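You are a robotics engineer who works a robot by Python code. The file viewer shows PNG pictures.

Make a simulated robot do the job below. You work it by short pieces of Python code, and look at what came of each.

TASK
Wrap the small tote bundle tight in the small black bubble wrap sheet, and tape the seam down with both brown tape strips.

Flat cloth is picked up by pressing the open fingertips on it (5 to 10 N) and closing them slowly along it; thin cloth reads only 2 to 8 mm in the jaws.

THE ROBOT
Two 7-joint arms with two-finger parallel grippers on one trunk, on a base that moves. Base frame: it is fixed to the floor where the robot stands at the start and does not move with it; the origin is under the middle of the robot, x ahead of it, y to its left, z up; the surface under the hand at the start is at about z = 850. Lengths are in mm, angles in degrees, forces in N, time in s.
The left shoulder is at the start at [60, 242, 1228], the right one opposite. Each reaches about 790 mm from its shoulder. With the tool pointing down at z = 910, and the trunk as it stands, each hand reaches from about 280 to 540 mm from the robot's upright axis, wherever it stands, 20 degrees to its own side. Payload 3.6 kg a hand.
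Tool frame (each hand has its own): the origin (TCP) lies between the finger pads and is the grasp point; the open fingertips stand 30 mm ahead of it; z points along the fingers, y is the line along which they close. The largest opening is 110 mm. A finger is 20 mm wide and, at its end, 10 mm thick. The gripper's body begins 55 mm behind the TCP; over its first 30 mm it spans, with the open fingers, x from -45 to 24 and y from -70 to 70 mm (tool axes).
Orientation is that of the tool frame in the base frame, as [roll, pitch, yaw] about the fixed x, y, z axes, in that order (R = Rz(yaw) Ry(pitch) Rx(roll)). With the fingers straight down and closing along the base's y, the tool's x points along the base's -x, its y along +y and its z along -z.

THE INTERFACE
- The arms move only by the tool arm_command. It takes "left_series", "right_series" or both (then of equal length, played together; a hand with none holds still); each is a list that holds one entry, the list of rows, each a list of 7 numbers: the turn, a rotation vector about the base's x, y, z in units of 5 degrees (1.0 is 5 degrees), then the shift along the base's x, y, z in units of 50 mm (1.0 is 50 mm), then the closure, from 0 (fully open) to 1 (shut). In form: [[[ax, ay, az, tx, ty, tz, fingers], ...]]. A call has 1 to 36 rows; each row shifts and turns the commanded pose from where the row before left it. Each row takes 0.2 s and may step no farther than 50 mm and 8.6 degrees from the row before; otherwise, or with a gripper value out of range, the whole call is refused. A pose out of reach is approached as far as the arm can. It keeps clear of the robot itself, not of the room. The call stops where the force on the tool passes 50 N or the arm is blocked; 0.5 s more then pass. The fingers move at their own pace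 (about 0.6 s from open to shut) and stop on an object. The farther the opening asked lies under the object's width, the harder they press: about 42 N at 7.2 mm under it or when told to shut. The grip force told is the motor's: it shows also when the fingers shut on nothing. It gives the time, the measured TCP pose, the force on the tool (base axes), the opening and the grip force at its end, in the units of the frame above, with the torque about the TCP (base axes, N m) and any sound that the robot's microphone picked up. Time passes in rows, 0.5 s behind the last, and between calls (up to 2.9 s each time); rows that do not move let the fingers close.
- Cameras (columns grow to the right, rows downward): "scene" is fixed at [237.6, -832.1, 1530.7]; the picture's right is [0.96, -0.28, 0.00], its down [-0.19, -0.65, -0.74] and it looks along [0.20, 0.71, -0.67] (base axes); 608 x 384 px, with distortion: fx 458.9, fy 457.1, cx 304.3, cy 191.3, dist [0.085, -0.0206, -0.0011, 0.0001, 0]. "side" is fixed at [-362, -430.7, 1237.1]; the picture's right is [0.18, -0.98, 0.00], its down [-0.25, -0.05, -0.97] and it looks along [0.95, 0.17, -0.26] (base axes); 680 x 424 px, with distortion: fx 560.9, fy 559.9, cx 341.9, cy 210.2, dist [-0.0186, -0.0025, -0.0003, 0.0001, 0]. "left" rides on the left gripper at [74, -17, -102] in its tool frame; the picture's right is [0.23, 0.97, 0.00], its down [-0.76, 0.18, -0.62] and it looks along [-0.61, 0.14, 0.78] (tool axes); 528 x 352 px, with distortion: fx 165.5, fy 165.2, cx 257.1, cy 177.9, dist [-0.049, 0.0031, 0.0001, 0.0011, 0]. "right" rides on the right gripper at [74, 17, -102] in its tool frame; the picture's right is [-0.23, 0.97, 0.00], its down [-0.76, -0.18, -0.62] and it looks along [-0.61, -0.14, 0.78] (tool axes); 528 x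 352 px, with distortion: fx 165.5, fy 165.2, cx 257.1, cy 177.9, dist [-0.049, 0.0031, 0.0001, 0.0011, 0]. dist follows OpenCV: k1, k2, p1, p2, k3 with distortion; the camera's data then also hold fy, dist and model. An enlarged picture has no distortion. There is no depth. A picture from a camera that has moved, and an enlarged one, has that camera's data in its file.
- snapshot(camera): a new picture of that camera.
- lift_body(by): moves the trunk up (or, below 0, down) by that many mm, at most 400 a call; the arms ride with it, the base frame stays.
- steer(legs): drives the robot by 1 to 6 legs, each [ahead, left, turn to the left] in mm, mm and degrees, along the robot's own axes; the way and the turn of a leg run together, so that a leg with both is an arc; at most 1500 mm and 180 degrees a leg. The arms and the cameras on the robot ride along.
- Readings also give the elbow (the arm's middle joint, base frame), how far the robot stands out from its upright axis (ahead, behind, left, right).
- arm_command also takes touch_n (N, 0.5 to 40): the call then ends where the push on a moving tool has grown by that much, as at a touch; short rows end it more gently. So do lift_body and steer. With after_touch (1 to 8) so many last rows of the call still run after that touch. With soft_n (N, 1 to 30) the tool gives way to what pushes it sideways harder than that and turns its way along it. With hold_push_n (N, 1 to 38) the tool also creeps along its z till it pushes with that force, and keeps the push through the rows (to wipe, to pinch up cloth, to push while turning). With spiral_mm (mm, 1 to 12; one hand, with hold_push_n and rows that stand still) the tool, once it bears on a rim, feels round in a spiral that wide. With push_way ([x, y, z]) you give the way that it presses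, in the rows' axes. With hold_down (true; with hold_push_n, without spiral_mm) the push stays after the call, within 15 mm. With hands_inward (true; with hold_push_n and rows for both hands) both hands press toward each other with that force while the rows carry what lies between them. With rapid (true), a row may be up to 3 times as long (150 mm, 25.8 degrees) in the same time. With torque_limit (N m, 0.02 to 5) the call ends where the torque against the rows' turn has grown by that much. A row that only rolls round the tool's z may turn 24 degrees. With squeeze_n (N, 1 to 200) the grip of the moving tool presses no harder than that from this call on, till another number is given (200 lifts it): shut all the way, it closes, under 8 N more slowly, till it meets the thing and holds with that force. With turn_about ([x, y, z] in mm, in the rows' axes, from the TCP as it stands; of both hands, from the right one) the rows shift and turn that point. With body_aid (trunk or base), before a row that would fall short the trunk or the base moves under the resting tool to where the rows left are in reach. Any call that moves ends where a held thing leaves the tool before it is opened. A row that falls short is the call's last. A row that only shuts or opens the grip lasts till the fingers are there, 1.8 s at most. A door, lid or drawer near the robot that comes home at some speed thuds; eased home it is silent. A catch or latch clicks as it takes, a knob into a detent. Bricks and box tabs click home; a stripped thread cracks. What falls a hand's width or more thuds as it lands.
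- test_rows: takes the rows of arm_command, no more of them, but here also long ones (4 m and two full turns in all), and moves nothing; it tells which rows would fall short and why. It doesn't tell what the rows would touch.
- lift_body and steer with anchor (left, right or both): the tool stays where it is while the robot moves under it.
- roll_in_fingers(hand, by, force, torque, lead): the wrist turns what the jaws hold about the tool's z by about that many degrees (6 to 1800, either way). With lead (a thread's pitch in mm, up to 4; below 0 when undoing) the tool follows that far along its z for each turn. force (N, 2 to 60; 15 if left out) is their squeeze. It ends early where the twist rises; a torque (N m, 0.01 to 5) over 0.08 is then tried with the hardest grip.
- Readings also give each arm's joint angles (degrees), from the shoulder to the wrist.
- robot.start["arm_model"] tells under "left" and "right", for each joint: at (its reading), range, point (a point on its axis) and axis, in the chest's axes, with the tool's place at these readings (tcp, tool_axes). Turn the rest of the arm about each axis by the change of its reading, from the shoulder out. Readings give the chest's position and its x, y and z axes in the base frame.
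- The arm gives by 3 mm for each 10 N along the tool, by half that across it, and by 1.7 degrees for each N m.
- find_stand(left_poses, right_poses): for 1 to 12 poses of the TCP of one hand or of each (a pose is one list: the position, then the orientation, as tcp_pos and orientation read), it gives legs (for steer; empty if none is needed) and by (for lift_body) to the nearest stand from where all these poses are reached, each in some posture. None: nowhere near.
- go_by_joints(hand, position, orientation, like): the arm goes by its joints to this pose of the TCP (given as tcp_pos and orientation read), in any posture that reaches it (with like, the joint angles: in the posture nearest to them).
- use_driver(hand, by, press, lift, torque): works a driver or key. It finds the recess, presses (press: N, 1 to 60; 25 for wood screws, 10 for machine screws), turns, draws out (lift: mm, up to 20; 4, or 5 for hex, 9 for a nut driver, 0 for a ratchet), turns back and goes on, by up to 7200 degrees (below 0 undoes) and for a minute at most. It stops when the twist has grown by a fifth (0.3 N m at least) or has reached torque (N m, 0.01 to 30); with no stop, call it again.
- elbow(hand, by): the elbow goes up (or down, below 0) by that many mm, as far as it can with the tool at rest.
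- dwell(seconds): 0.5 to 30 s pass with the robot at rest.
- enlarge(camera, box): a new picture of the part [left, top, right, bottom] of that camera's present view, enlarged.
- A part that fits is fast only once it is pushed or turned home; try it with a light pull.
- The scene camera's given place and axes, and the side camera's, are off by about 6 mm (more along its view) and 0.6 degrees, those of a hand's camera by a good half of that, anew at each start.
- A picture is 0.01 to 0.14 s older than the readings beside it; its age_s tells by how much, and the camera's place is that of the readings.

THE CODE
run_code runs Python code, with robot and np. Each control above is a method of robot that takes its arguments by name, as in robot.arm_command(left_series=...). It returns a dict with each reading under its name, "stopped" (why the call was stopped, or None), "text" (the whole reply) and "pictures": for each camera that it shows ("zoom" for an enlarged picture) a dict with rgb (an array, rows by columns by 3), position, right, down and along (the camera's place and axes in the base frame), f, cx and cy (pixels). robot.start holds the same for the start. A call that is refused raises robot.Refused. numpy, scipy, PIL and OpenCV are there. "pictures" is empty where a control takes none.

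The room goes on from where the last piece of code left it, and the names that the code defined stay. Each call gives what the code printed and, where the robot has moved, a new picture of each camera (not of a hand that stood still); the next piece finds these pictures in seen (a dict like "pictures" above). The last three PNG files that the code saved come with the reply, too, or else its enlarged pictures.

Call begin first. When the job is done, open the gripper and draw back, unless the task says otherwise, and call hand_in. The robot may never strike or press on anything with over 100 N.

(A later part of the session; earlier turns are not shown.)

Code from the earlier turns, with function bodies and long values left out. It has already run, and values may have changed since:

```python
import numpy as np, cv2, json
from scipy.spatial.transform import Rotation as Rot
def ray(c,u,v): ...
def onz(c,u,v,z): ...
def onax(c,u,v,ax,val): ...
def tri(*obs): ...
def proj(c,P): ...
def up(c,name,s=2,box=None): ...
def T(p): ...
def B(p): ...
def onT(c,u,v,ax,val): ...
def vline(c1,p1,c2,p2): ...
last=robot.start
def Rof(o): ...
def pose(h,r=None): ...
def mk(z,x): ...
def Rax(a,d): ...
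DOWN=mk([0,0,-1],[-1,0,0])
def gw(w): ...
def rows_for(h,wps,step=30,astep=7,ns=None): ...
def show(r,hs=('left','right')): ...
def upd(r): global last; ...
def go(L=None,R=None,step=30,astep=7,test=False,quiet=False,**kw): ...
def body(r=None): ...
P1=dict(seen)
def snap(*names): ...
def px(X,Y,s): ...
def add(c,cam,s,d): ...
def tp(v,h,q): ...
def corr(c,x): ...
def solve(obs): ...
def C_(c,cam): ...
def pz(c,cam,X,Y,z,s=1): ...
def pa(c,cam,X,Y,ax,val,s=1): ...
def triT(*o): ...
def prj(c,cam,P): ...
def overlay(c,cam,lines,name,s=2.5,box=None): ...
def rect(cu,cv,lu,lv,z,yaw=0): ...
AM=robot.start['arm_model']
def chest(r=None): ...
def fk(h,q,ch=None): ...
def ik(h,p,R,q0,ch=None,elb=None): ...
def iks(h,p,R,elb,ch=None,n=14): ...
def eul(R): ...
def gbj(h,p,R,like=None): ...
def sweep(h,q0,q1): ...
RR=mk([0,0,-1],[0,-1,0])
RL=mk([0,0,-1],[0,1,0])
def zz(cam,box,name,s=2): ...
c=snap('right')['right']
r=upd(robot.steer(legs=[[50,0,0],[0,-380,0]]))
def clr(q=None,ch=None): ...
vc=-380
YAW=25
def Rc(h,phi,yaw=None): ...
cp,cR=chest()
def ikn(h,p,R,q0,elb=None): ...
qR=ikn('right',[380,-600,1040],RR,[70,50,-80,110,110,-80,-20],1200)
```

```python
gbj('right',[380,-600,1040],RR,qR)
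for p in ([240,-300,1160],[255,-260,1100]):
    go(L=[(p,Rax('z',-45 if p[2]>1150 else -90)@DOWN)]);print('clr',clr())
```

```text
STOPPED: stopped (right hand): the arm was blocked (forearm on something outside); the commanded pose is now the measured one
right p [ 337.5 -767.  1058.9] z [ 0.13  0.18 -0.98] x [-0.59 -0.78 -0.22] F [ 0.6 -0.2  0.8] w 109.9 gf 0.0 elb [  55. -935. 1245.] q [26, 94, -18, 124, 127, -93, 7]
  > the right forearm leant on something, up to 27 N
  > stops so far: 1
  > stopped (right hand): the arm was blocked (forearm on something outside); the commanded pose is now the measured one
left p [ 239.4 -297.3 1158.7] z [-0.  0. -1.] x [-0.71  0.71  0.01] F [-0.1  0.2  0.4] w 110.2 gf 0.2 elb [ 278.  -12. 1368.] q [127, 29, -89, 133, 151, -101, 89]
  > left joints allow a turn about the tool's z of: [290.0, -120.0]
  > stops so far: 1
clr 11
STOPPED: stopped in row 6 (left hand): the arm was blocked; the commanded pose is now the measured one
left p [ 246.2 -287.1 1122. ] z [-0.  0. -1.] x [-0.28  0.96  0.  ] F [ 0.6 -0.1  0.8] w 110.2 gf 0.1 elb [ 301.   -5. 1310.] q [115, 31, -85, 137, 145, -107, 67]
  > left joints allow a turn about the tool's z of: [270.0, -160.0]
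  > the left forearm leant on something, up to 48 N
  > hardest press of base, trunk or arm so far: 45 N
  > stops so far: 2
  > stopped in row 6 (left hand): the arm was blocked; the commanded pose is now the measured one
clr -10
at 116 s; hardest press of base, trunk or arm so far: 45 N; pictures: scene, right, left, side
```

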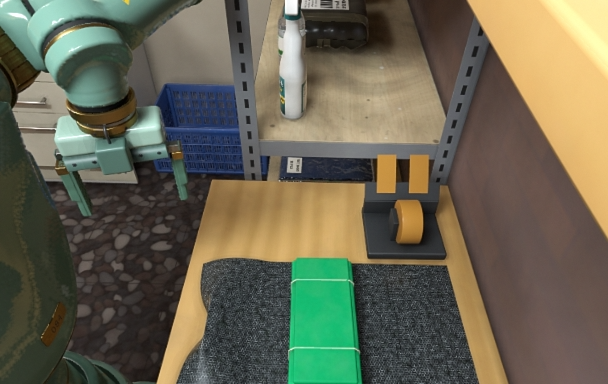

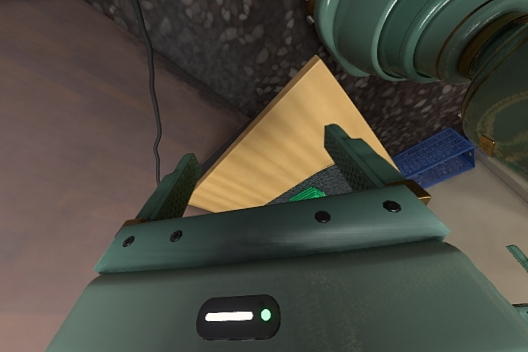

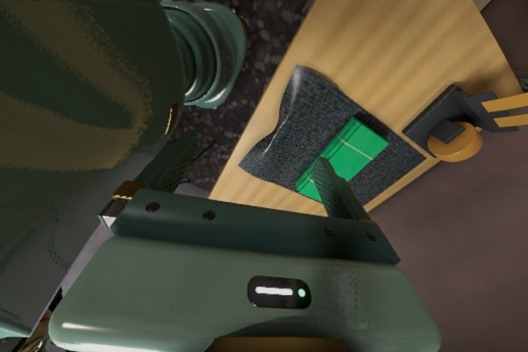

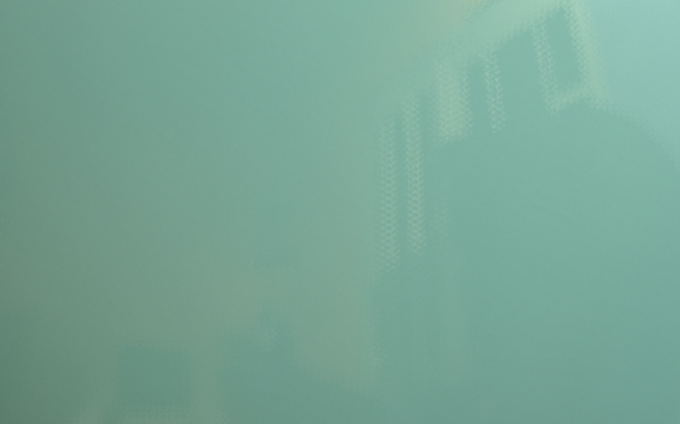

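```python
class Halt(Exception): pass
def chk(r):
    if 'leant' in r['text'] or 'blocked' in (r.get('stopped') or '') or 'bump' in (r.get('stopped') or ''): raise Halt(r['text'])
    return r
Lbump=last['left_joint angles'];Rbump=last['right_joint angles']
print(fk('right',Rbump)[2].round(0)); print(fk('left',Lbump)[2].round(0))
r=go(L=[([238,-310,1160],Rax('z',-45)@DOWN)],step=8,astep=5);print('clr',clr())
r=go(L=[([230,-355,1200],Rax('z',-30)@DOWN)],step=10,astep=5);print('clr',clr())
cL=snap('left')['left'];up(cL,'a.png',2)
```

```text
[[  34. -552. 1220.]
 [  34. -620. 1220.]
 [  31. -713. 1227.]
 [  55. -932. 1245.]
 [ 148. -907. 1247.]
 [ 313. -801. 1245.]
 [ 320. -792. 1191.]]
[[  33. -205. 1220.]
 [  33. -137. 1220.]
 [ 109.  -89. 1245.]
 [ 301.   -2. 1311.]
 [ 301.  -99. 1319.]
 [ 246. -287. 1312.]
 [ 246. -287. 1257.]]
left p [ 237.7 -310.6 1159.5] z [-0.  0. -1.] x [-0.71  0.7   0.  ] F [ 0.3 -0.3 -0.3] w 110.2 gf 0.0 elb [ 283.  -27. 1374.] q [128, 26, -89, 132, 152, -99, 90]
  > left joints allow a turn about the tool's z of: [290.0, -120.0]
  > hardest press of base, trunk or arm so far: 45 N
  > stops so far: 2
clr 19
left p [ 228.7 -354.  1199.4] z [-0. -0. -1.] x [-0.87  0.5   0.  ] F [ 0.  -0.1 -0.4] w 110.2 gf 0.0 elb [ 264.  -66. 1421.] q [137, 18, -90, 123, 159, -96, 101]
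  > left joints allow a turn about the tool's z of: [300.0, -90.0]
  > hardest press of base, trunk or arm so far: 45 N
  > stops so far: 2
clr 63
at 120 s; hardest press of base, trunk or arm so far: 45 N; pictures: scene, left, side, a.png
```

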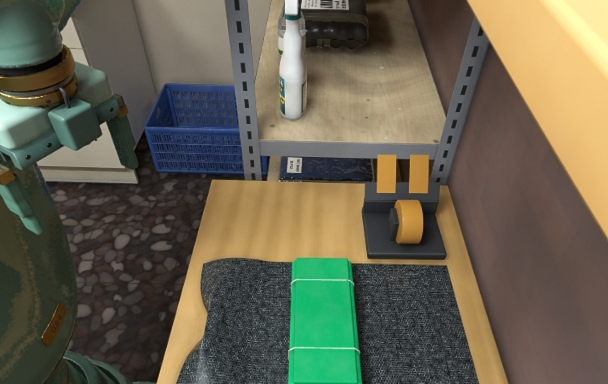

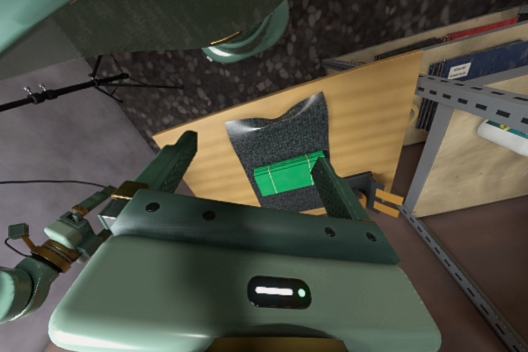

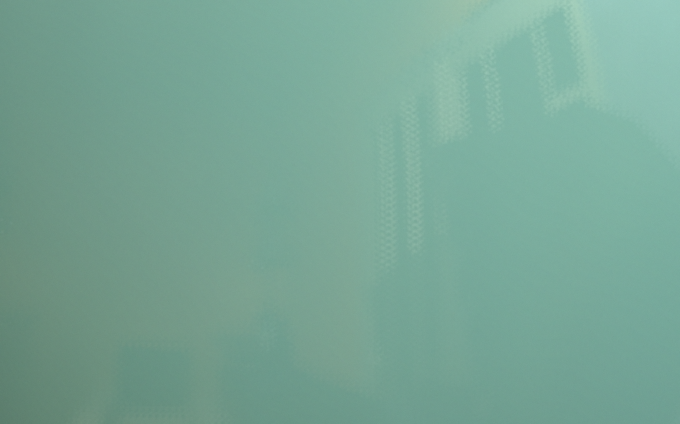

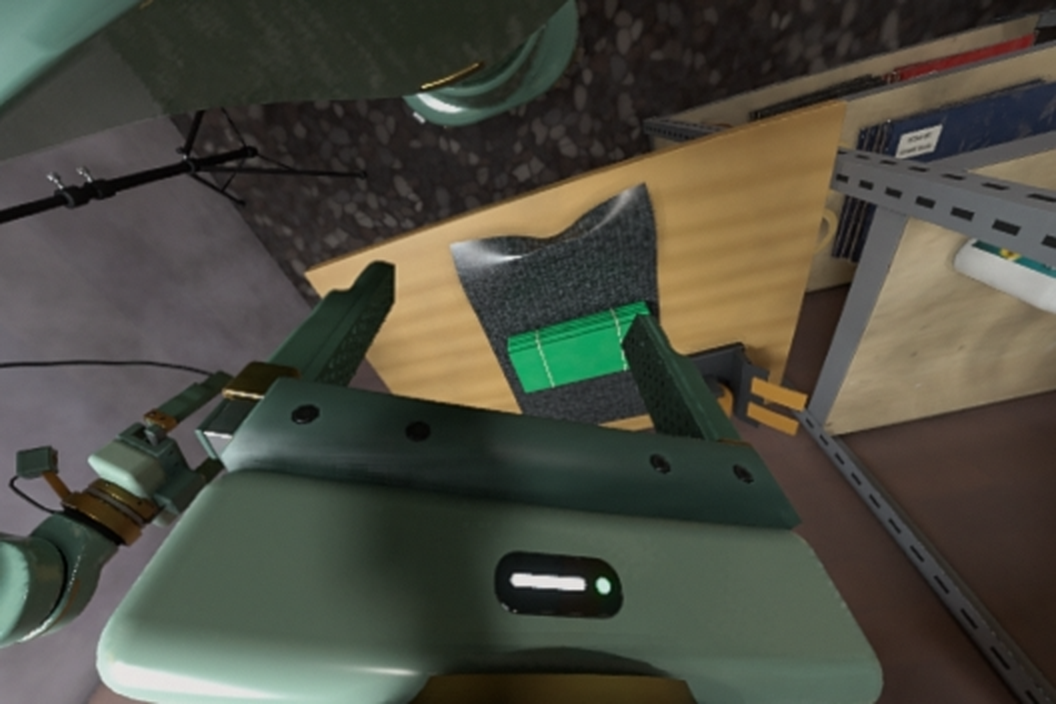

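```python
c0=P1['right']
print('junction',triT((cL,'left',186,163,2),(c0,'right',602,450,2.5)))
print(vline(C_(cL,'left'),px(80,195,2),C_(c0,'right'),px(600,510,2.5)))
print(vline(C_(cL,'left'),px(2,217,2),C_(c0,'right'),px(600,510,2.5)))
print('feet',pz(cL,'left',365,175,0,2),pz(cL,'left',245,204,0,2),pz(c0,'right',530,386,0,2.5))
print('wall foot',pz(cL,'left',300,290,0,2),pz(cL,'left',175,125,0,2),pz(c0,'right',520,458,0,2.5))
r=go(L=[([235,-380,1200],Rax('u',-35)@mk([0,0,-1],[-0.3,1,0]))],test=True)
```

```text
junction (array([   -1.3, -1195.5,   350.9]), [0.0, 0.0])
(array([   16.1, -1154.5,   673.4]), array([   16.1, -1154.5,   616.4]))
(array([   17. , -1152.4,   805.7]), array([   17. , -1152.4,   618. ]))
feet [ 194.8 -908.2    0. ] [  130.9 -1407.1     0. ] [ -273.5 -1110.2     0. ]
wall foot [  504.1 -1441.2     0. ] [ -163.8 -1455.5     0. ] [ -521.8 -1461.5     0. ]
every row is in reach
at 120 s; hardest press of base, trunk or arm so far: 45 N; pictures: scene, side
```

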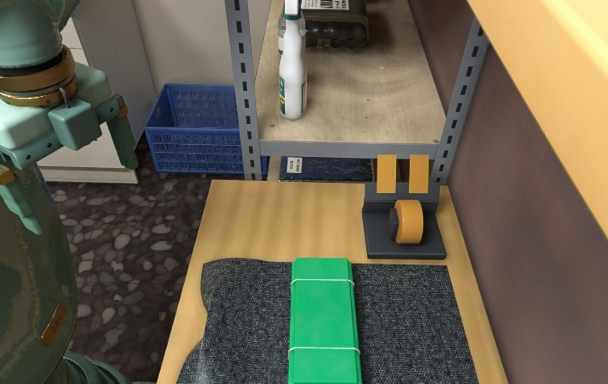

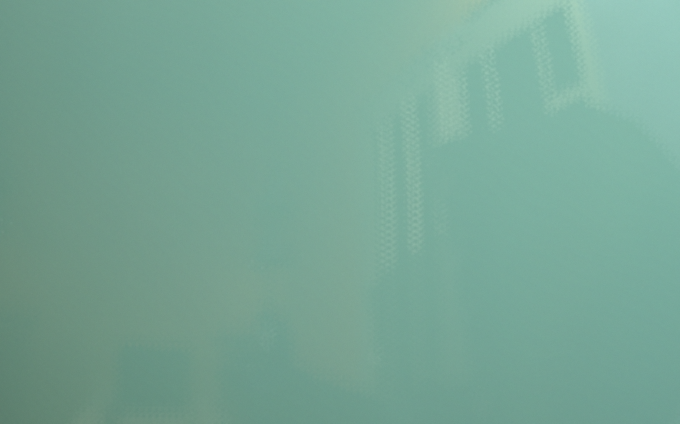

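```python
def campred(h,p,R):
    c=seen.get(h) or lastcam[h]
    off=np.array([74,-17,-102.]) if h=='left' else np.array([74,17,-102.])
    s=1 if h=='left' else -1
    ax=dict(right=[.23*s,.97,0],down=[-.76,.18*s,-.62],along=[-.61,.14*s,.78])
    return {**c,'position':B(np.array(p)+R@off),**{k:B(R@(np.array(v)/np.linalg.norm(v))) for k,v in ax.items()}}
lastcam={'left':cL,'right':c0}
wr=np.array([228,-354,1390.])
for yaw in (0,-30,-60):
  for tilt in (15,30,45):
    R=Rax('u',-tilt)@Rax('z',yaw)@DOWN;p=wr+190*R[:,2]
    print(yaw,tilt,p.round(0),proj(campred('left',p,R),[B([55,-932,1245]),B([10,-1170,1245]),B([10,-1170,1500])]).round(0).tolist())
```

```text
0 15 [ 228. -403. 1206.] [[-1671527.0, -1041674.0], [-193855509.0, -115382437.0], [1006.0, 443.0]]
0 30 [ 228. -449. 1225.] [[-162.0, -216.0], [-378.0, -382.0], [102954954.0, 57064341.0]]
0 45 [ 228. -488. 1256.] [[100.0, -60.0], [76.0, -70.0], [-1118.0, -949.0]]
-30 15 [ 228. -403. 1206.] [[-111.0, 125.0], [-141.0, 127.0], [-58854.0, 4991.0]]
-30 30 [ 228. -449. 1225.] [[18.0, 86.0], [7.0, 89.0], [-218.0, 134.0]]
-30 45 [ 228. -488. 1256.] [[99.0, 56.0], [89.0, 59.0], [-13.0, 95.0]]
-60 15 [ 228. -403. 1206.] [[59.0, 234.0], [55.0, 240.0], [-26.0, 334.0]]
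-60 30 [ 228. -449. 1225.] [[101.0, 181.0], [99.0, 185.0], [45.0, 252.0]]
-60 45 [ 228. -488. 1256.] [[136.0, 134.0], [135.0, 139.0], [92.0, 194.0]]
at 120 s; hardest press of base, trunk or arm so far: 45 N; pictures: none, as the robot has not moved
```

```python
R=Rax('u',-38)@Rax('z',-45)@DOWN;p=wr+190*R[:,2]
Rm=Rax('u',-19)@Rax('z',-38)@DOWN
chk(go(L=[(wr+190*Rm[:,2],Rm),(p,R)],step=12,astep=4));print('clr',clr())
cL=snap('left')['left'];up(cL,'a.png',2.5)
```

```text
left p [ 229.  -471.  1241.3] z [ 0.   -0.62 -0.78] x [-0.71  0.55 -0.44] F [-0.1  0.4  0.7] w 110.2 gf 0.1 elb [ 310.  -80. 1355.] q [121, 16, -74, 123, 125, -70, 90]
  > left joints allow a turn about the tool's z of: [310.0, -130.0]
  > hardest press of base, trunk or arm so far: 45 N
  > stops so far: 2
clr 57
at 123 s; hardest press of base, trunk or arm so far: 45 N; pictures: scene, left, side, a.png
```

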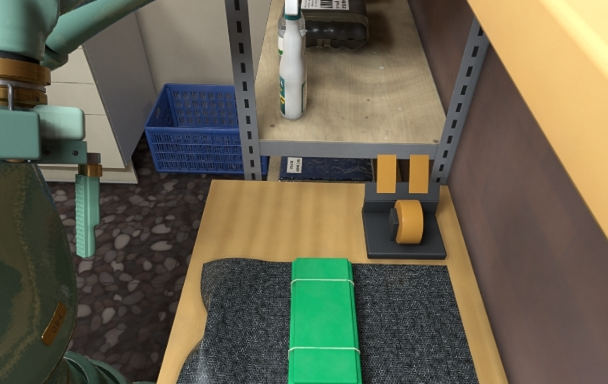

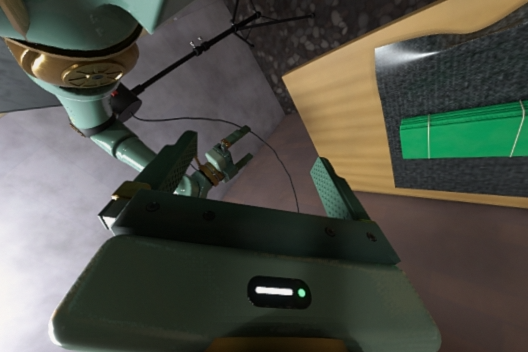

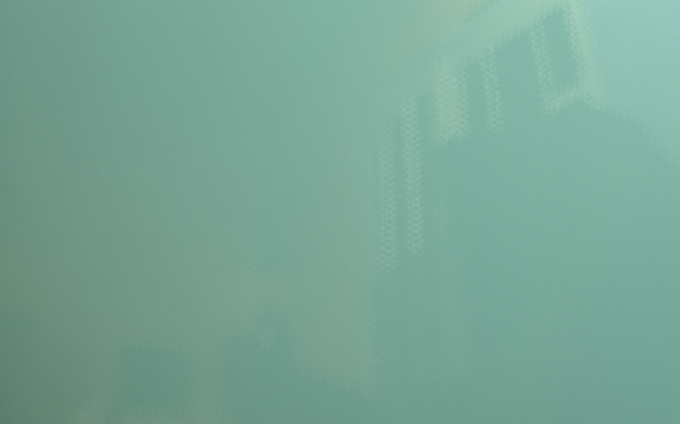

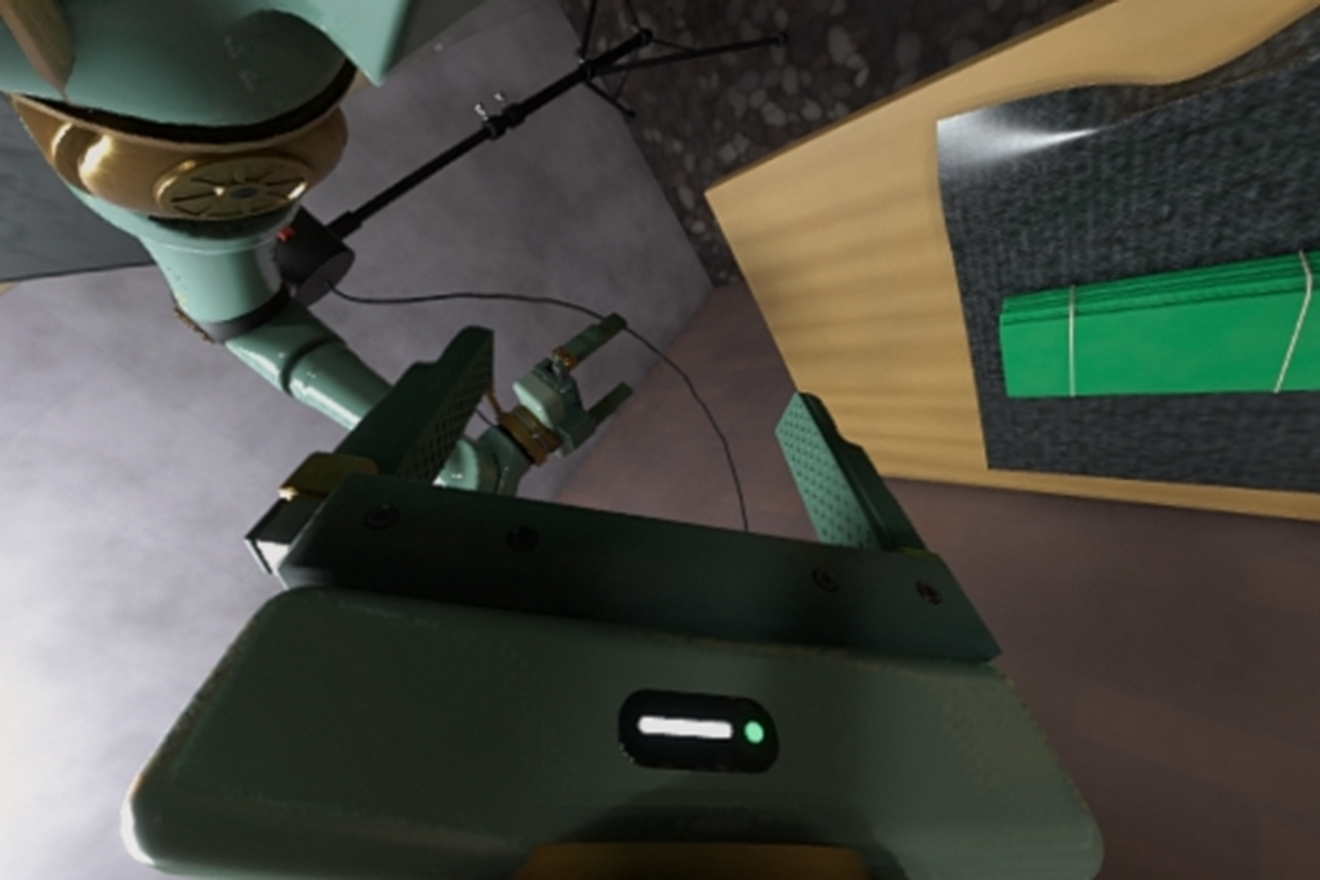

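```python
print('foot',pz(cL,'left',782,40,0,2.5),pz(cL,'left',630,114,0,2.5))
print('head',pa(cL,'left',315,255,1,-1160,2.5),'box edge',[pa(cL,'left',X,Y,1,v,2.5).round(0) for X,Y in((150,265),(15,281)) for v in (-1000,-1200)])
def jac(h,q,ch):
    p,R,pts=fk(h,q,ch);J=np.zeros((6,7))
    for i in range(7):
        q2=np.array(q,float);q2[i]+=.05;p2,R2,_=fk(h,q2,ch)
        J[:3,i]=(p2-p)/.05;J[3:,i]=np.degrees(Rot.from_matrix(R2@R.T).as_rotvec())/.05*3
    return p,R,pts,J
def track(h,q,path,ch,W=np.ones(7)):
    lo,hi=np.array(AM[h]['range']).T;q=np.array(q,float);out=[]
    for p,R in path:
        for it in range(3):
            a,b,pts,J=jac(h,q,ch)
            e=np.r_[p-a,np.degrees(Rot.from_matrix(R@b.T).as_rotvec())*3]
            w=1/W.copy()
            for k in range(2):
                dq=w*(J.T@np.linalg.solve((J*w)@J.T+.01*np.eye(6),e))
                w[(q+dq<lo)|(q+dq>hi)]=1e-4
            q=np.clip(q+np.clip(dq,-15,15),lo,hi)
        a,b,pts=fk(h,q,ch);out.append((q.copy(),pts[3],np.linalg.norm(p-a)))
    return out
def lin(p0,R0,p1,R1,n=None):
    rv=Rot.from_matrix(R1@R0.T).as_rotvec();p0=np.array(p0,float);p1=np.array(p1,float)
    n=n or max(1,int(np.linalg.norm(p1-p0)/20),int(np.degrees(np.linalg.norm(rv))/6))
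    return [(p0+(p1-p0)*t,Rot.from_rotvec(rv*t).as_matrix()@R0) for t in np.linspace(0,1,n+1)[1:]]
data=[('left',[144,18,-95,122,162,-92,124],[127,29,-89,133,151,-101,89]),('left',[127,29,-89,133,151,-101,89],[115,31,-85,137,145,-107,67]),('left',[137,18,-90,123,159,-96,101],[121,16,-74,123,125,-70,90]),
('right',[35,74,-23,102,121,-124,-10],[28,118,-52,118,120,-64,-48]),('right',[4,85,-23,114,98,-82,-21],[10,105,-22,121,117,-79,-24]),('right',[28,79,-12,123,134,-131,101],[50,40,-53,114,111,-135,128]),('right',[-9,123,13,138,130,-76,-17],[-45,139,41,120,126,-70,-8]),('right',[19,113,-34,130,116,-72,-24],[20,72,-18,104,108,-112,-18]),('right',[10,105,-22,121,117,-79,-24],[20,120,-54,144,91,-52,-17]),('right',[48,40,-51,115,108,-135,126],[4,93,-23,117,103,-78,-21]),('right',[50,40,-53,114,111,-135,128],[42,38,-49,111,99,-131,120])]
ch=chest()
for h,q0,q1 in data:
    a,b,_=fk(h,q0,ch);a1,b1,p1=fk(h,q1,ch)
    o=track(h,q0,lin(a,b,a1,b1),ch)[-1];print(h,o[0].round(0),q1,np.linalg.norm(o[1]-p1[3]).round(0))
```

```text
foot [ 191.  -923.3    0. ] [  111.8 -1431.5     0. ]
head [   22.5 -1160.   1101.1] box edge [array([  -23., -1000.,  1267.]), array([  -83., -1200.,  1258.]), array([  -68., -1000.,  1351.]), array([ -142., -1200.,  1369.])]
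left [ 126.   29.  -88.  133.  151. -102.   90.] [127, 29, -89, 133, 151, -101, 89] 4.0
left [ 115.   31.  -85.  137.  145. -107.   67.] [115, 31, -85, 137, 145, -107, 67] 1.0
left [121.  16. -74. 123. 125. -70.  90.] [121, 16, -74, 123, 125, -70, 90] 2.0
right [ 27. 118. -51. 118. 120. -63. -48.] [28, 118, -52, 118, 120, -64, -48] 3.0
right [  9. 105. -22. 121. 117. -78. -24.] [10, 105, -22, 121, 117, -79, -24] 2.0
right [  46.   37.  -47.  114.  113. -143.  131.] [50, 40, -53, 114, 111, -135, 128] 23.0
right [-40. 145.  33. 120. 129. -61. -14.] [-45, 139, 41, 120, 126, -70, -8] 36.0
right [  19.   71.  -16.  104.  108. -114.  -17.] [20, 72, -18, 104, 108, -112, -18] 6.0
right [ 21. 119. -54. 142.  96. -53. -21.] [20, 120, -54, 144, 91, -52, -17] 6.0
right [  -9.   62.   12.  117.  105. -120.  -12.] [4, 93, -23, 117, 103, -78, -21] 154.0
right [  42.   38.  -49.  111.   99. -131.  120.] [42, 38, -49, 111, 99, -131, 120] 0.0
at 123 s; hardest press of base, trunk or arm so far: 45 N; pictures: none, as the robot has not moved
```

```python
OBST={'shelf':([328,33,0],[790,1000,2000]),'lamp':([-400,-1500,1080],[200,-980,2000]),'table':([254,-700,820],[780,32,850]),'board':([560,-1200,1335],[790,0,1500]),'wall':([780,-2000,0],[900,2000,3000])}
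def clear(h,q,ch):
    tcp,R,p=fk(h,q,ch)
    P=np.concatenate([np.linspace(p[1],p[3],10),np.linspace(p[3],p[5],10),np.linspace(p[5],p[6],3)])
    out={}
    for k,(lo,hi) in OBST.items():
        out[k]=float(np.linalg.norm(np.maximum(0,np.maximum(np.array(lo)-P,P-np.array(hi))),axis=1).min()-50)
    return out
def mkpath(p,R,wps):
    path=[]
    for w in wps:
        p2=p if w[0] is None else np.array(w[0],float);R2=R if len(w)<2 or w[1] is None else w[1]
        path+=lin(p,R,p2,R2);p,R=p2,R2
    return path
def pred(h,wps,q=None,ch=None,verbose=True):
    ch=ch or chest()
    own=q is None
    q=np.array(last[h+'_joint angles'] if own else q,float)
    p,R=pose(h) if own else fk(h,q,ch)[:2]
    o=track(h,q,mkpath(p,R,wps),ch)
    cs=[clear(h,x[0],ch) for x in o];m={k:round(min(c[k] for c in cs)) for k in OBST};k=min(m,key=m.get)
    if verbose: print(' pred',h,'q',o[-1][0].round(0).astype(int).tolist(),'elb',o[-1][1].round(0),'maxerr',round(max(x[2] for x in o),1),'min clr',k,m[k],'end',{a:round(b) for a,b in cs[-1].items() if b<100})
    return o,m[k],min(cs[0].values())
_go=go
def go(L=None,R=None,minclr=20,**kw):
    if not kw.get('test'):
        for h,w in (('left',L),('right',R)):
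            if w:
                o,m,m0=pred(h,w,verbose=False)
                if m<minclr: pred(h,w); raise Halt('clearance')
    r=_go(L=L,R=R,**kw)
    return r if kw.get('test') else chk(r)
def show(r,hs=('left','right')):
    if r.get('stopped'): print('STOPPED:',r['stopped'][:90])
    for h in hs:
        if h+'_tcp_pos' not in r: continue
        p,R=pose(h,r);c=clear(h,r[h+'_joint angles'],chest(r));k=min(c,key=c.get)
        print(h,'p',p,'z',np.array2string(R[:,2],precision=2),'x',np.array2string(R[:,0],precision=2),'F',T(r[h+'_force']),'w',r[h+'_grip_width'],'gf',r[h+'_gripper_force'],'elb',T(r[h+'_elbow']).round(0),'q',np.round(r[h+'_joint angles']).astype(int).tolist(),k,round(c[k]))
    known=('time','left_','right_','trunk','robot x','stands','chest','left joints','right joints','stops so far: 2','hardest press of base, trunk or arm so far: 45','stopped in')
    for l in r['text'].split('\n'):
        if l and not l.startswith(known) and not l.startswith('at '): print('  >',l)
p,R=pose('right')
o,_,_=pred('right',[(p+[25,50,0],),([420,-560,1040],RR)])
print([x[1].round(0).tolist() for x in o])
```

```text
pred right q [71, 37, -56, 110, 138, -150, 36] elb [ 279. -789. 1122.] maxerr 0.1 min clr lamp 6 end {}
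[[90.0, -924.0, 1168.0], [120.0, -912.0, 1145.0], [145.0, -900.0, 1134.0], [168.0, -888.0, 1127.0], [190.0, -874.0, 1123.0], [211.0, -859.0, 1121.0], [230.0, -843.0, 1120.0], [248.0, -826.0, 1120.0], [264.0, -808.0, 1121.0], [279.0, -789.0, 1122.0]]
at 123 s; hardest press of base, trunk or arm so far: 45 N; pictures: none, as the robot has not moved
```

```python
w=[(wr+190*Rm[:,2],Rm),([228,-370,1205],Rax('z',-30)@DOWN)]
pred('left',w)
go(L=w,step=15,astep=5)
cp,cR=chest();print(clear('left',last['left_joint angles'],(cp+[0,35,0],cR)))
if clear('left',last['left_joint angles'],(cp+[0,35,0],cR))['shelf']>30:
    r=chk(upd(robot.steer(legs=[[0,35,0]])));show(r);body()
p,R=pose('right')
o,_,_=pred('right',[(p+[25,50,0],),([420,-540,1040],RR)])
```

```text
pred left q [139, 15, -90, 120, 160, -96, 100] elb [ 263.  -84. 1426.] maxerr 0.0 min clr shelf 60 end {'shelf': 84}
left p [ 226.6 -370.2 1205.1] z [ 0.  0. -1.] x [-0.87  0.5   0.  ] F [-0.2  0.3 -0.3] w 110.2 gf 0.1 elb [ 263.  -85. 1428.] q [139, 15, -90, 120, 160, -96, 100] shelf 85
{'shelf': 56.29069368544344, 'lamp': 595.3617242505388, 'table': 381.1844579830911, 'board': 248.8810684096672, 'wall': 468.88106840966725}
left p [ 227.7 -336.4 1205.5] z [-0.  0. -1.] x [-0.87  0.5   0.  ] F [ 0.8 -0.2 -0.9] w 110.2 gf 0.1 elb [ 262.  -52. 1428.] q [139, 15, -90, 120, 160, -96, 100] shelf 58
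right p [ 338.1 -734.2 1058.3] z [ 0.13  0.18 -0.98] x [-0.59 -0.78 -0.22] F [0.6 0.4 0.5] w 109.9 gf 0.1 elb [  53. -898. 1245.] q [26, 95, -17, 124, 127, -93, 7] lamp 32
base [ -36.  -343.2] head -0.1 chest [  13.5 -345.  1221.7] [0.9471, -0.2984, -0.1179] travel [-335.0, 428.0] out [428.0, 318.0, 349.0, 622.0]
 pred right q [71, 39, -55, 111, 138, -150, 34] elb [ 272. -764. 1122.] maxerr 0.1 min clr lamp 40 end {}
at 127 s; hardest press of base, trunk or arm so far: 45 N; pictures: scene, right, left, side
```

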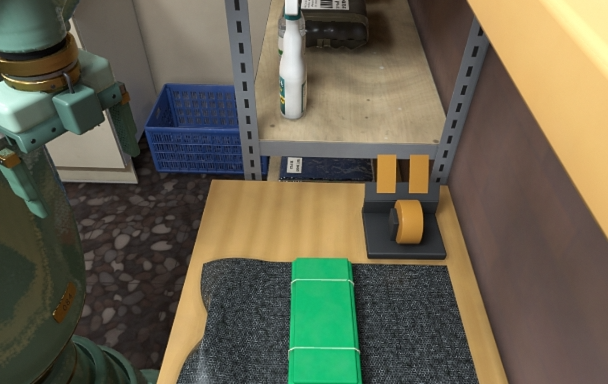

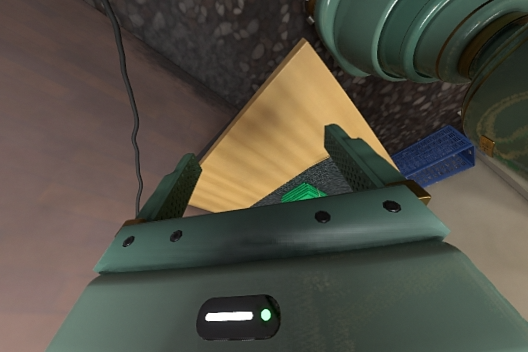

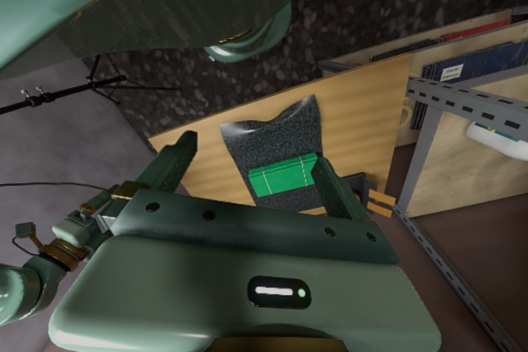

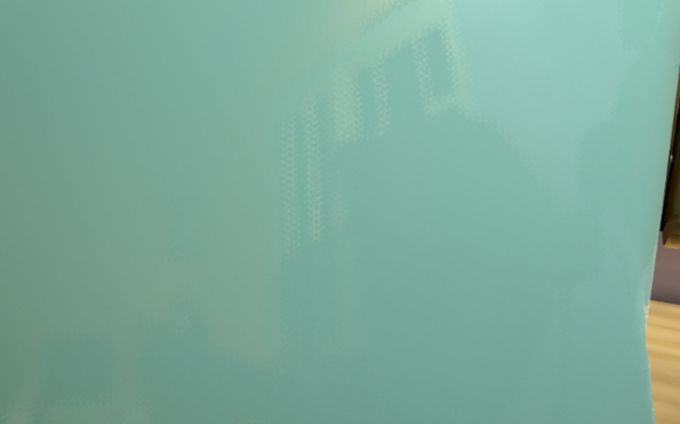

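```python
p,R=pose('right')
w=[(p+[15,50,10],),([420,-540,1040],RR)]
o,_,_=pred('right',w);print([x[1].round(0).tolist() for x in o])
go(R=w[:1],step=5)
pred('right',w[1:])
go(R=w[1:],step=12,astep=4)
```

```text
pred right q [70, 39, -54, 111, 139, -151, 35] elb [ 272. -763. 1120.] maxerr 0.1 min clr lamp 38 end {}
[[85.0, -892.0, 1174.0], [113.0, -882.0, 1153.0], [139.0, -871.0, 1140.0], [162.0, -858.0, 1132.0], [184.0, -845.0, 1126.0], [205.0, -830.0, 1123.0], [224.0, -815.0, 1121.0], [241.0, -799.0, 1120.0], [258.0, -782.0, 1120.0], [272.0, -763.0, 1120.0]]
right p [ 352.7 -683.6 1069.6] z [ 0.13  0.17 -0.98] x [-0.59 -0.78 -0.22] F [-0.5 -0.1  0.3] w 109.9 gf 0.0 elb [ 113. -884. 1159.] q [43, 75, -23, 126, 132, -120, 32] lamp 47
 pred right q [71, 39, -54, 111, 138, -150, 34] elb [ 271. -764. 1122.] maxerr 0.0 min clr lamp 59 end {}
right p [ 420.1 -540.8 1040.1] z [-0.  0. -1.] x [ 0. -1. -0.] F [-0.6 -0.1 -0.5] w 109.9 gf 0.1 elb [ 272. -771. 1139.] q [73, 41, -59, 110, 133, -141, 27] board 124
at 132 s; hardest press of base, trunk or arm so far: 45 N; pictures: scene, right, side
```

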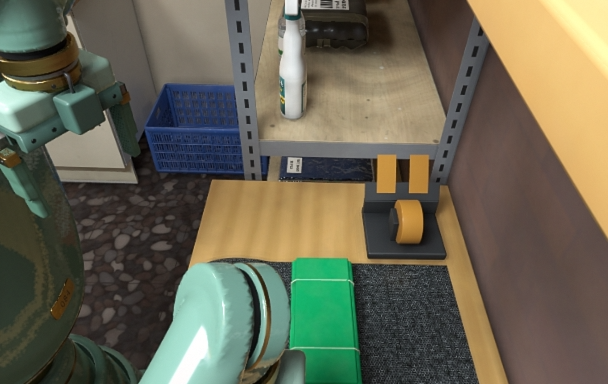

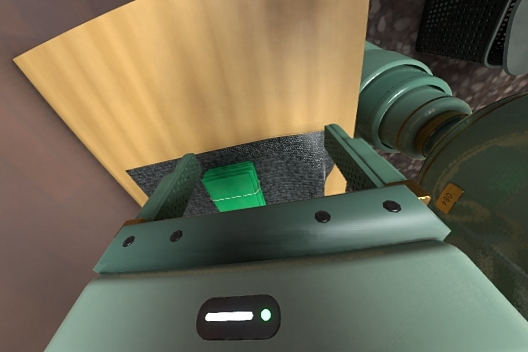

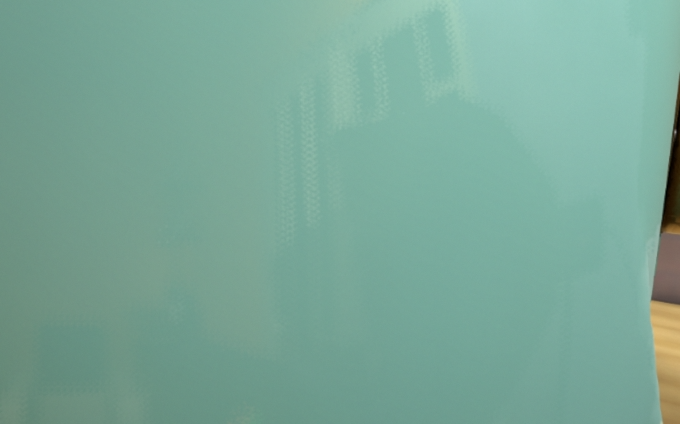

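```python
def rollwps(h,vc,pivend,phiend=150,yaw=25,off=78,low=True):
    s=1 if h=='left' else -1;v=vc+s*off
    w=[([195,v,760],Rc(h,0,yaw)),([195,v,880],Rc(h,0,yaw))] if low else []
    w+=[([223,v,877],Rc(h,0,yaw))]
    for phi in range(15,phiend+1,15):
        if phi<=90: piv=np.array([319-(319-(pivend-47))*phi/90*0.7,v,853]);off_=np.array([-96,0,23.5])
        else: piv=np.array([pivend+0.3*(319-pivend+47)*(phiend-phi)/(phiend-90),v,853]);off_=np.array([-96,0,-23.5])
        w.append((piv+Rax('v',phi)@off_,Rc(h,phi,yaw)))
    return w
cp,cR=chest()
for bu,bv,vc_,piv in [(-90,-365,-365,300),(-60,-365,-365,310)]:
    ch=(cp+[bu+36,bv+343,0],cR)
    print('stand',bu,bv)
    for h in ('left','right'):
        w=rollwps(h,vc_,piv);s=1 if h=='left' else -1
        for ez in (1000,1100,1200):
            # start from the standing pose, go backwards to the low pose, then forwards
            q,e,el=ik(h,w[8][0],w[8][1],np.array([70,45,-80,110,105,-80,0.]),ch,ez)
            print(h,ez,q.round(0),el.round(0))
            o,_,_=pred(h,w[:8][::-1],q,ch)
            o,_,_=pred(h,w[1:],o[-1][0],ch)
```

```text
stand -90 -365
left 1000 [  39.   29.  -43.  121.  102. -119.   14.] [ 146.    9. 1000.]
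 pred left q [-6, 28, -62, 87, -106, -59, 61] elb [-73.  -3. 943.] maxerr 5.1 min clr table 106 end {}
 pred left q [60, 6, -45, 42, 161, -160, 31] elb [ 241. -109. 1060.] maxerr 5.3 min clr shelf 76 end {'table': 85}
left 1100 [ 64.  42. -74. 121.  98. -86.   9.] [ 193.   63. 1100.]
 pred left q [20, 31, -101, 87, -68, -87, 63] elb [ 36.  11. 951.] maxerr 5.1 min clr shelf 78 end {}
 pred left q [60, 6, -42, 42, 162, -164, 35] elb [ 240. -113. 1058.] maxerr 5.6 min clr shelf 35 end {'table': 86}
left 1200 [  92.   42. -106.  121.   98.  -59.    5.] [ 226.   63. 1200.]
 pred left q [35, 25, -126, 87, -42, -109, 74] elb [103. -16. 962.] maxerr 5.1 min clr shelf 50 end {}
 pred left q [61, 5, -45, 39, 164, -164, 33] elb [ 244. -116. 1064.] maxerr 6.3 min clr shelf 20 end {'table': 83}
right 1000 [  39.   29.  -43.  121.  101. -119.   14.] [ 148. -740. 1000.]
 pred right q [-6, 27, -63, 87, -106, -59, 61] elb [ -70. -728.  942.] maxerr 5.0 min clr table 106 end {}
 pred right q [60, 6, -44, 41, 161, -161, 32] elb [ 243. -618. 1060.] maxerr 7.0 min clr table 84 end {'table': 84}
right 1100 [ 64.  42. -74. 121.  98. -86.   9.] [ 196. -794. 1100.]
 pred right q [19, 31, -100, 87, -69, -87, 62] elb [  33. -742.  950.] maxerr 5.0 min clr table 106 end {}
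 pred right q [59, 6, -40, 44, 162, -164, 37] elb [ 238. -622. 1054.] maxerr 4.5 min clr table 89 end {'table': 89}
right 1200 [  92.   42. -106.  121.   97.  -59.    6.] [ 229. -794. 1200.]
 pred right q [34, 25, -125, 87, -43, -108, 73] elb [ 101. -717.  961.] maxerr 5.0 min clr table 106 end {}
 pred right q [61, 6, -46, 39, 164, -162, 32] elb [ 245. -617. 1064.] maxerr 5.4 min clr table 83 end {'table': 83}
stand -60 -365
left 1000 [  37.   31.  -45.  126.  101. -118.   17.] [ 168.   19. 1000.]
 pred left q [0, 31, -78, 87, -92, -72, 60] elb [-17.  11. 946.] maxerr 20.1 min clr table 106 end {}
 pred left q [53, 9, -39, 57, 161, -162, 42] elb [ 248.  -93. 1030.] maxerr 20.0 min clr shelf 36 end {'shelf': 97, 'table': 90}
left 1100 [ 64.  43. -75. 126.  96. -86.  12.] [ 218.   69. 1100.]
 pred left q [22, 30, -110, 87, -61, -97, 65] elb [ 73.   6. 950.] maxerr 19.8 min clr shelf 57 end {}
 pred left q [66, 17, -60, 49, 162, -141, 24] elb [ 278.  -55. 1087.] maxerr 58.8 min clr shelf 4 end {'shelf': 51}
left 1200 [  92.   43. -107.  126.   93.  -59.   10.] [ 253.   67. 1200.]
 pred left q [34, 24, -129, 87, -39, -115, 76] elb [125. -20. 957.] maxerr 19.7 min clr shelf 26 end {}
 pred left q [67, 18, -63, 49, 163, -139, 21] elb [ 280.  -54. 1090.] maxerr 53.3 min clr shelf -4 end {'shelf': 50}
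right 1000 [  38.   31.  -45.  126.  101. -118.   17.] [ 170. -750. 1000.]
 pred right q [-2, 30, -74, 87, -95, -70, 60] elb [ -27. -740.  945.] maxerr 19.7 min clr table 106 end {}
 pred right q [46, 4, -46, 50, 159, -153, 34] elb [ 225. -609. 1001.] maxerr 100.6 min clr table 8 end {'table': 8}
right 1100 [ 64.  43. -75. 126.  96. -86.  13.] [ 220. -800. 1100.]
 pred right q [17, 30, -103, 87, -67, -92, 63] elb [  55. -741.  948.] maxerr 19.5 min clr table 106 end {}
 pred right q [66, 17, -64, 50, 164, -138, 19] elb [ 279. -673. 1083.] maxerr 35.0 min clr table 103 end {}
right 1200 [  92.   43. -107.  126.   93.  -59.   11.] [ 256. -798. 1200.]
 pred right q [30, 25, -123, 87, -46, -110, 72] elb [ 111. -720.  953.] maxerr 19.4 min clr table 106 end {}
 pred right q [67, 17, -64, 50, 163, -138, 20] elb [ 280. -676. 1087.] maxerr 45.7 min clr table 104 end {}
at 132 s; hardest press of base, trunk or arm so far: 45 N; pictures: none, as the robot has not moved
```

```python
def chest_at(bu,bv,dz=0):
    cp,cR=chest();x=last['robot x, y, heading'];b=T([x[0],x[1],0])
    return cp+[bu-b[0],bv-b[1],dz],cR
def survey(h,bu,bv,vc_,piv,yaw,ez,dz=0,off=80):
    ch=chest_at(bu,bv,dz);w=rollwps(h,vc_,piv,150,yaw,off)
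    q,e,el=ik(h,w[8][0],w[8][1],np.array([70,45,-80,110,105,-80,0.]),ch,ez)
    ob,_,_=pred(h,w[:8][::-1],q,ch,False);of,_,_=pred(h,w[9:],q,ch,False)
    lo,hi=np.array(AM[h]['range']).T
    allq=np.array([x[0] for x in ob+of]);E=np.array([x[1] for x in ob+of])
    cs=[clear(h,x,ch) for x in allq]
    print(h,bu,piv,yaw,ez,dz,'margin',np.minimum(allq-lo,hi-allq).min(0).round(0),'err',round(max(x[2] for x in ob+of),1),{k:round(min(c[k] for c in cs)) for k in ('shelf','lamp','table')},'low',ob[-1][0].round(0),ob[-1][1].round(0),'end',of[-1][0].round(0),of[-1][1].round(0))
for yaw in (35,45):
  for bu in (-95,-60):
    for ez in (1050,1150):
        survey('left',bu,-365,-365,310,yaw,ez)
survey('right',-80,-365,-365,310,45,1100)
```

```text
left -95 310 35 1050 0 margin [ 28.  19.  76.   2.   1.   9. 102.] err 2.0 {'shelf': 43, 'lamp': 723, 'table': 76} low [-27.  -4.  -5.  87. -65.  52. -70.] [-176. -151.  952.] end [  63.    6.  -46.   33.  163. -155.   22.] [ 243. -111. 1071.]
left -95 310 35 1150 0 margin [ 85.  28.  50.   2.   2.   5. 107.] err 0.1 {'shelf': 21, 'lamp': 723, 'table': 77} low [ 19.  35. -97.  87. -83. -73.  65.] [ 29.  32. 962.] end [  62.    5.  -41.   32.  162. -159.   26.] [ 242. -115. 1069.]
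left -60 310 35 1050 0 margin [ 52.  40.  76.   0.   1.  27. 104.] err 12.2 {'shelf': 21, 'lamp': 724, 'table': 77} low [  -5.   33.  -67.   88. -114.  -57.   68.] [-37.  24. 955.] end [  58.   17.  -56.   54.  163. -137.   18.] [ 257.  -58. 1050.]
left -60 310 35 1150 0 margin [ 85.  40.  42.   0.   0.  30. 107.] err 12.1 {'shelf': -2, 'lamp': 724, 'table': 77} low [  19.   35. -103.   88.  -79.  -81.   65.] [ 61.  31. 961.] end [  59.   17.  -60.   54.  164. -134.   15.] [ 260.  -54. 1056.]
left -95 310 45 1050 0 margin [40. 38. 78.  5.  2. 33. 93.] err 0.0 {'shelf': 35, 'lamp': 742, 'table': 69} low [-19.  18. -27.  87. -34.  43. -79.] [-134.  -42.  944.] end [  60.   15.  -55.   44.  162. -131.    8.] [ 229.  -67. 1058.]
left -95 310 45 1150 0 margin [68. 37. 52.  5.  2. 32. 96.] err 0.0 {'shelf': 17, 'lamp': 742, 'table': 69} low [   8.   37.  -76.   87. -116.  -53.   76.] [-14.  42. 962.] end [  60.   14.  -54.   44.  162. -132.    9.] [ 229.  -68. 1057.]
left -60 310 45 1050 0 margin [31. 37. 79.  1.  6. 41. 95.] err 0.0 {'shelf': 17, 'lamp': 742, 'table': 69} low [-26.  14. -21.  88. -45.  48. -77.] [-134.  -61.  955.] end [  54.   21.  -54.   61.  158. -123.   11.] [ 238.  -32. 1037.]
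left -60 310 45 1150 0 margin [ 73.  47.  51.   1.   0.  50. 101.] err 0.0 {'shelf': -6, 'lamp': 742, 'table': 69} low [   9.   39.  -84.   88. -108.  -60.   71.] [ 22.  49. 967.] end [  59.   24.  -67.   61.  164. -114.    2.] [ 250.  -19. 1059.]
right -80 310 45 1100 0 margin [ 30.  27.  67.   3.   4.  36. 106.] err 0.1 {'shelf': 523, 'lamp': 76, 'table': 69} low [-26.   4. -10.  88. -65.  54. -66.] [-154. -626.  949.] end [  56.   18.  -52.   53.  160. -128.   11.] [ 232. -680. 1045.]
at 132 s; hardest press of base, trunk or arm so far: 45 N; pictures: none, as the robot has not moved
```

```python
go(R=[([502,-400,1000],Rax('z',1.4)@RR)])
c=snap('right')['right']
zs=robot.enlarge(camera='scene',box=[190,230,430,384])['pictures']['zoom']
overlay(c,'right',[rect(502.5,-328,102,218,886,1.4),[[728,-468,852],[728,-190,852]]],'a.png',2)
go(R=[([502.5,-328,990],),([502.5,-328,938],)])
c=snap('right')['right']
overlay(c,'right',[rect(502.5,-328,102,218,886,1.4)],'b.png',2)
```

```text
right p [ 501.7 -399.5  999.9] z [ 0. -0. -1.] x [ 0.02 -1.    0.  ] F [-1.2  0.8 -0.2] w 109.9 gf 0.1 elb [ 321. -612. 1114.] q [72, 10, -59, 76, 112, -139, 17] board 107
right p [ 504.2 -327.6  937.4] z [ 0. -0. -1.] x [ 0.03 -1.    0.  ] F [-0.6  0.3 -0.6] w 109.9 gf 0.0 elb [ 311. -544. 1095.] q [68, -3, -60, 61, 93, -125, 5] board 166
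at 135 s; hardest press of base, trunk or arm so far: 45 N; pictures: scene, right, side, a.png, b.png
```

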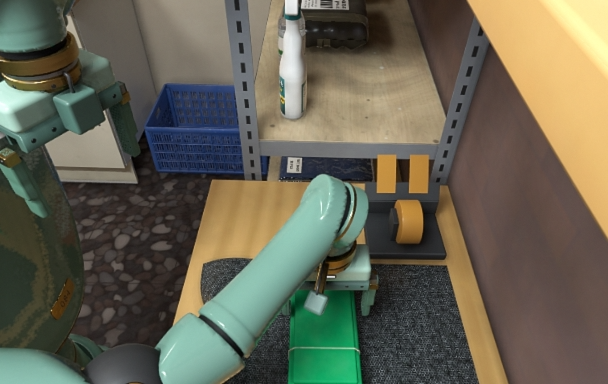

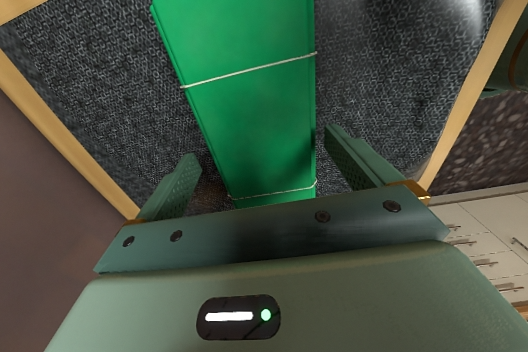

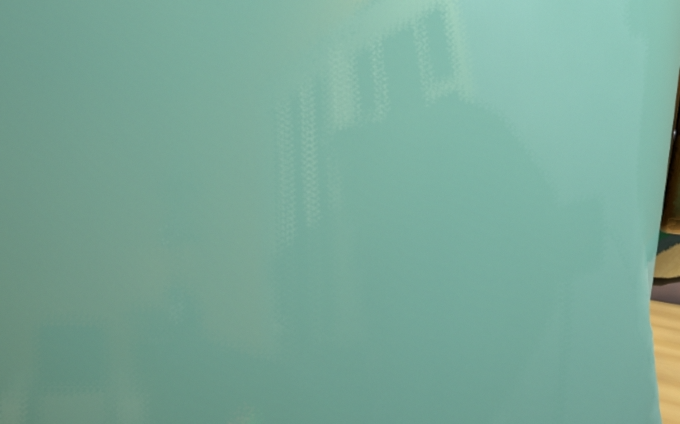

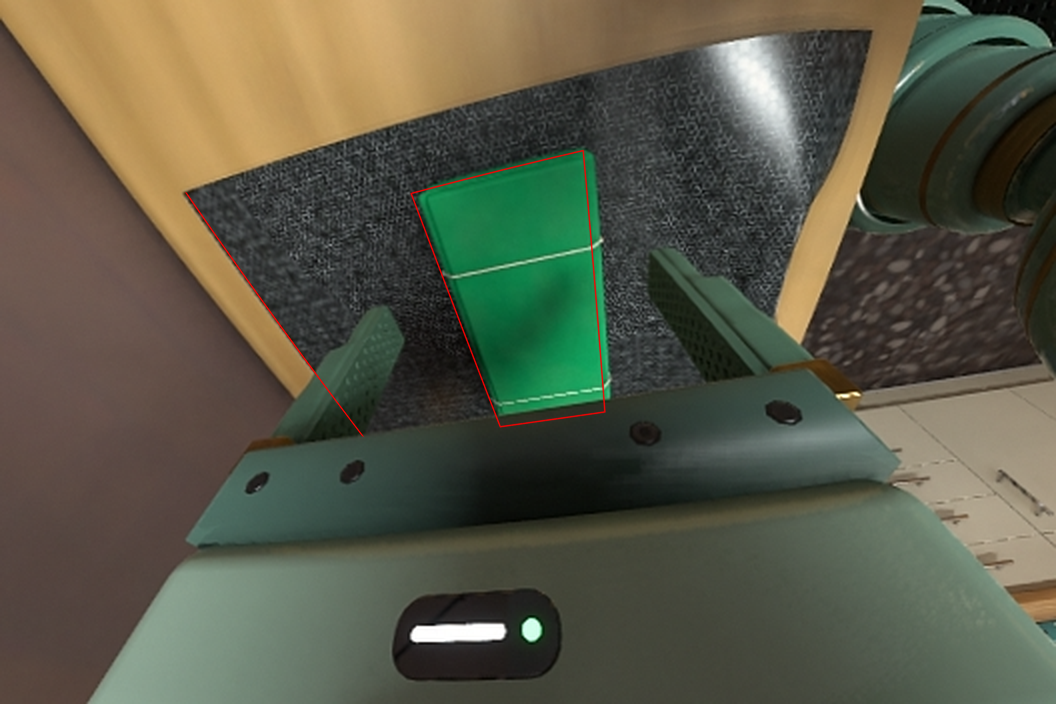

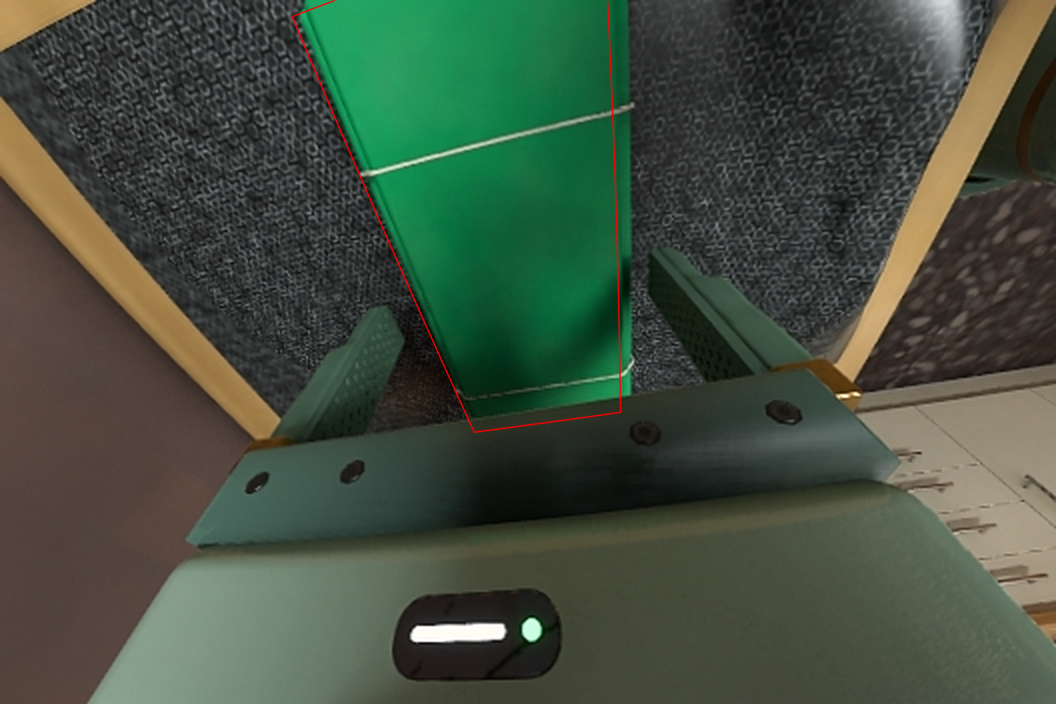

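```python
go(R=[([501,-328,930],Rax('z',1.4)@RR)],quiet=True)
r=go(R=[([501,-328,888],)],step=6,touch_n=4)
assert not r['stopped']
go(R=[(None,None,gw(84),4),(None,None,None,2)])
go(R=[([501,-328,898],),([460,-329.5,898],RR),([460,-329.5,888],)],step=10)
go(R=[(None,None,gw(99),3),(None,None,None,1)],quiet=True)
r=go(R=[([460,-329.5,878],)],step=3,touch_n=3)
c=snap('left')['left'];zz('left',[180,70,400,220],'a.png',2)
```

```text
right p [ 500.7 -329.4  888.9] z [-0.    0.01 -1.  ] x [ 0.02 -1.   -0.01] F [ 0.2 -0.4 -0.1] w 109.9 gf 0.0 elb [ 299. -540. 1080.] q [64, -4, -61, 57, 85, -116, -2] table 123
STOPPED: stopped in row 6 (right hand): the held thing left the tool; the commanded pose is now the
right p [ 500.7 -329.6  888.5] z [ 0.    0.01 -1.  ] x [ 0.02 -1.   -0.01] F [-0.3 -1.3  0.8] w 87.4 gf 1.4 elb [ 301. -540. 1072.] q [64, -4, -61, 57, 85, -116, -2] table 123
right p [ 459.7 -327.8  888.9] z [-0.  0. -1.] x [ 0. -1. -0.] F [ 0.5  0.1 -1.1] w 84.4 gf 4.8 elb [ 289. -564. 1054.] q [60, 1, -63, 72, 90, -122, 11] table 123
STOPPED: stopped in row 3 (right hand): the force on the tool changed by as much as was asked; the 
right p [ 460.  -328.8  885.6] z [-0.    0.01 -1.  ] x [ 0.   -1.   -0.01] F [-0.8 -0.9 -1.7] w 102.1 gf 0.0 elb [ 292. -563. 1055.] q [60, 1, -63, 71, 89, -122, 10] table 121
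at 145 s; hardest press of base, trunk or arm so far: 45 N; pictures: scene, right, side, a.png
```

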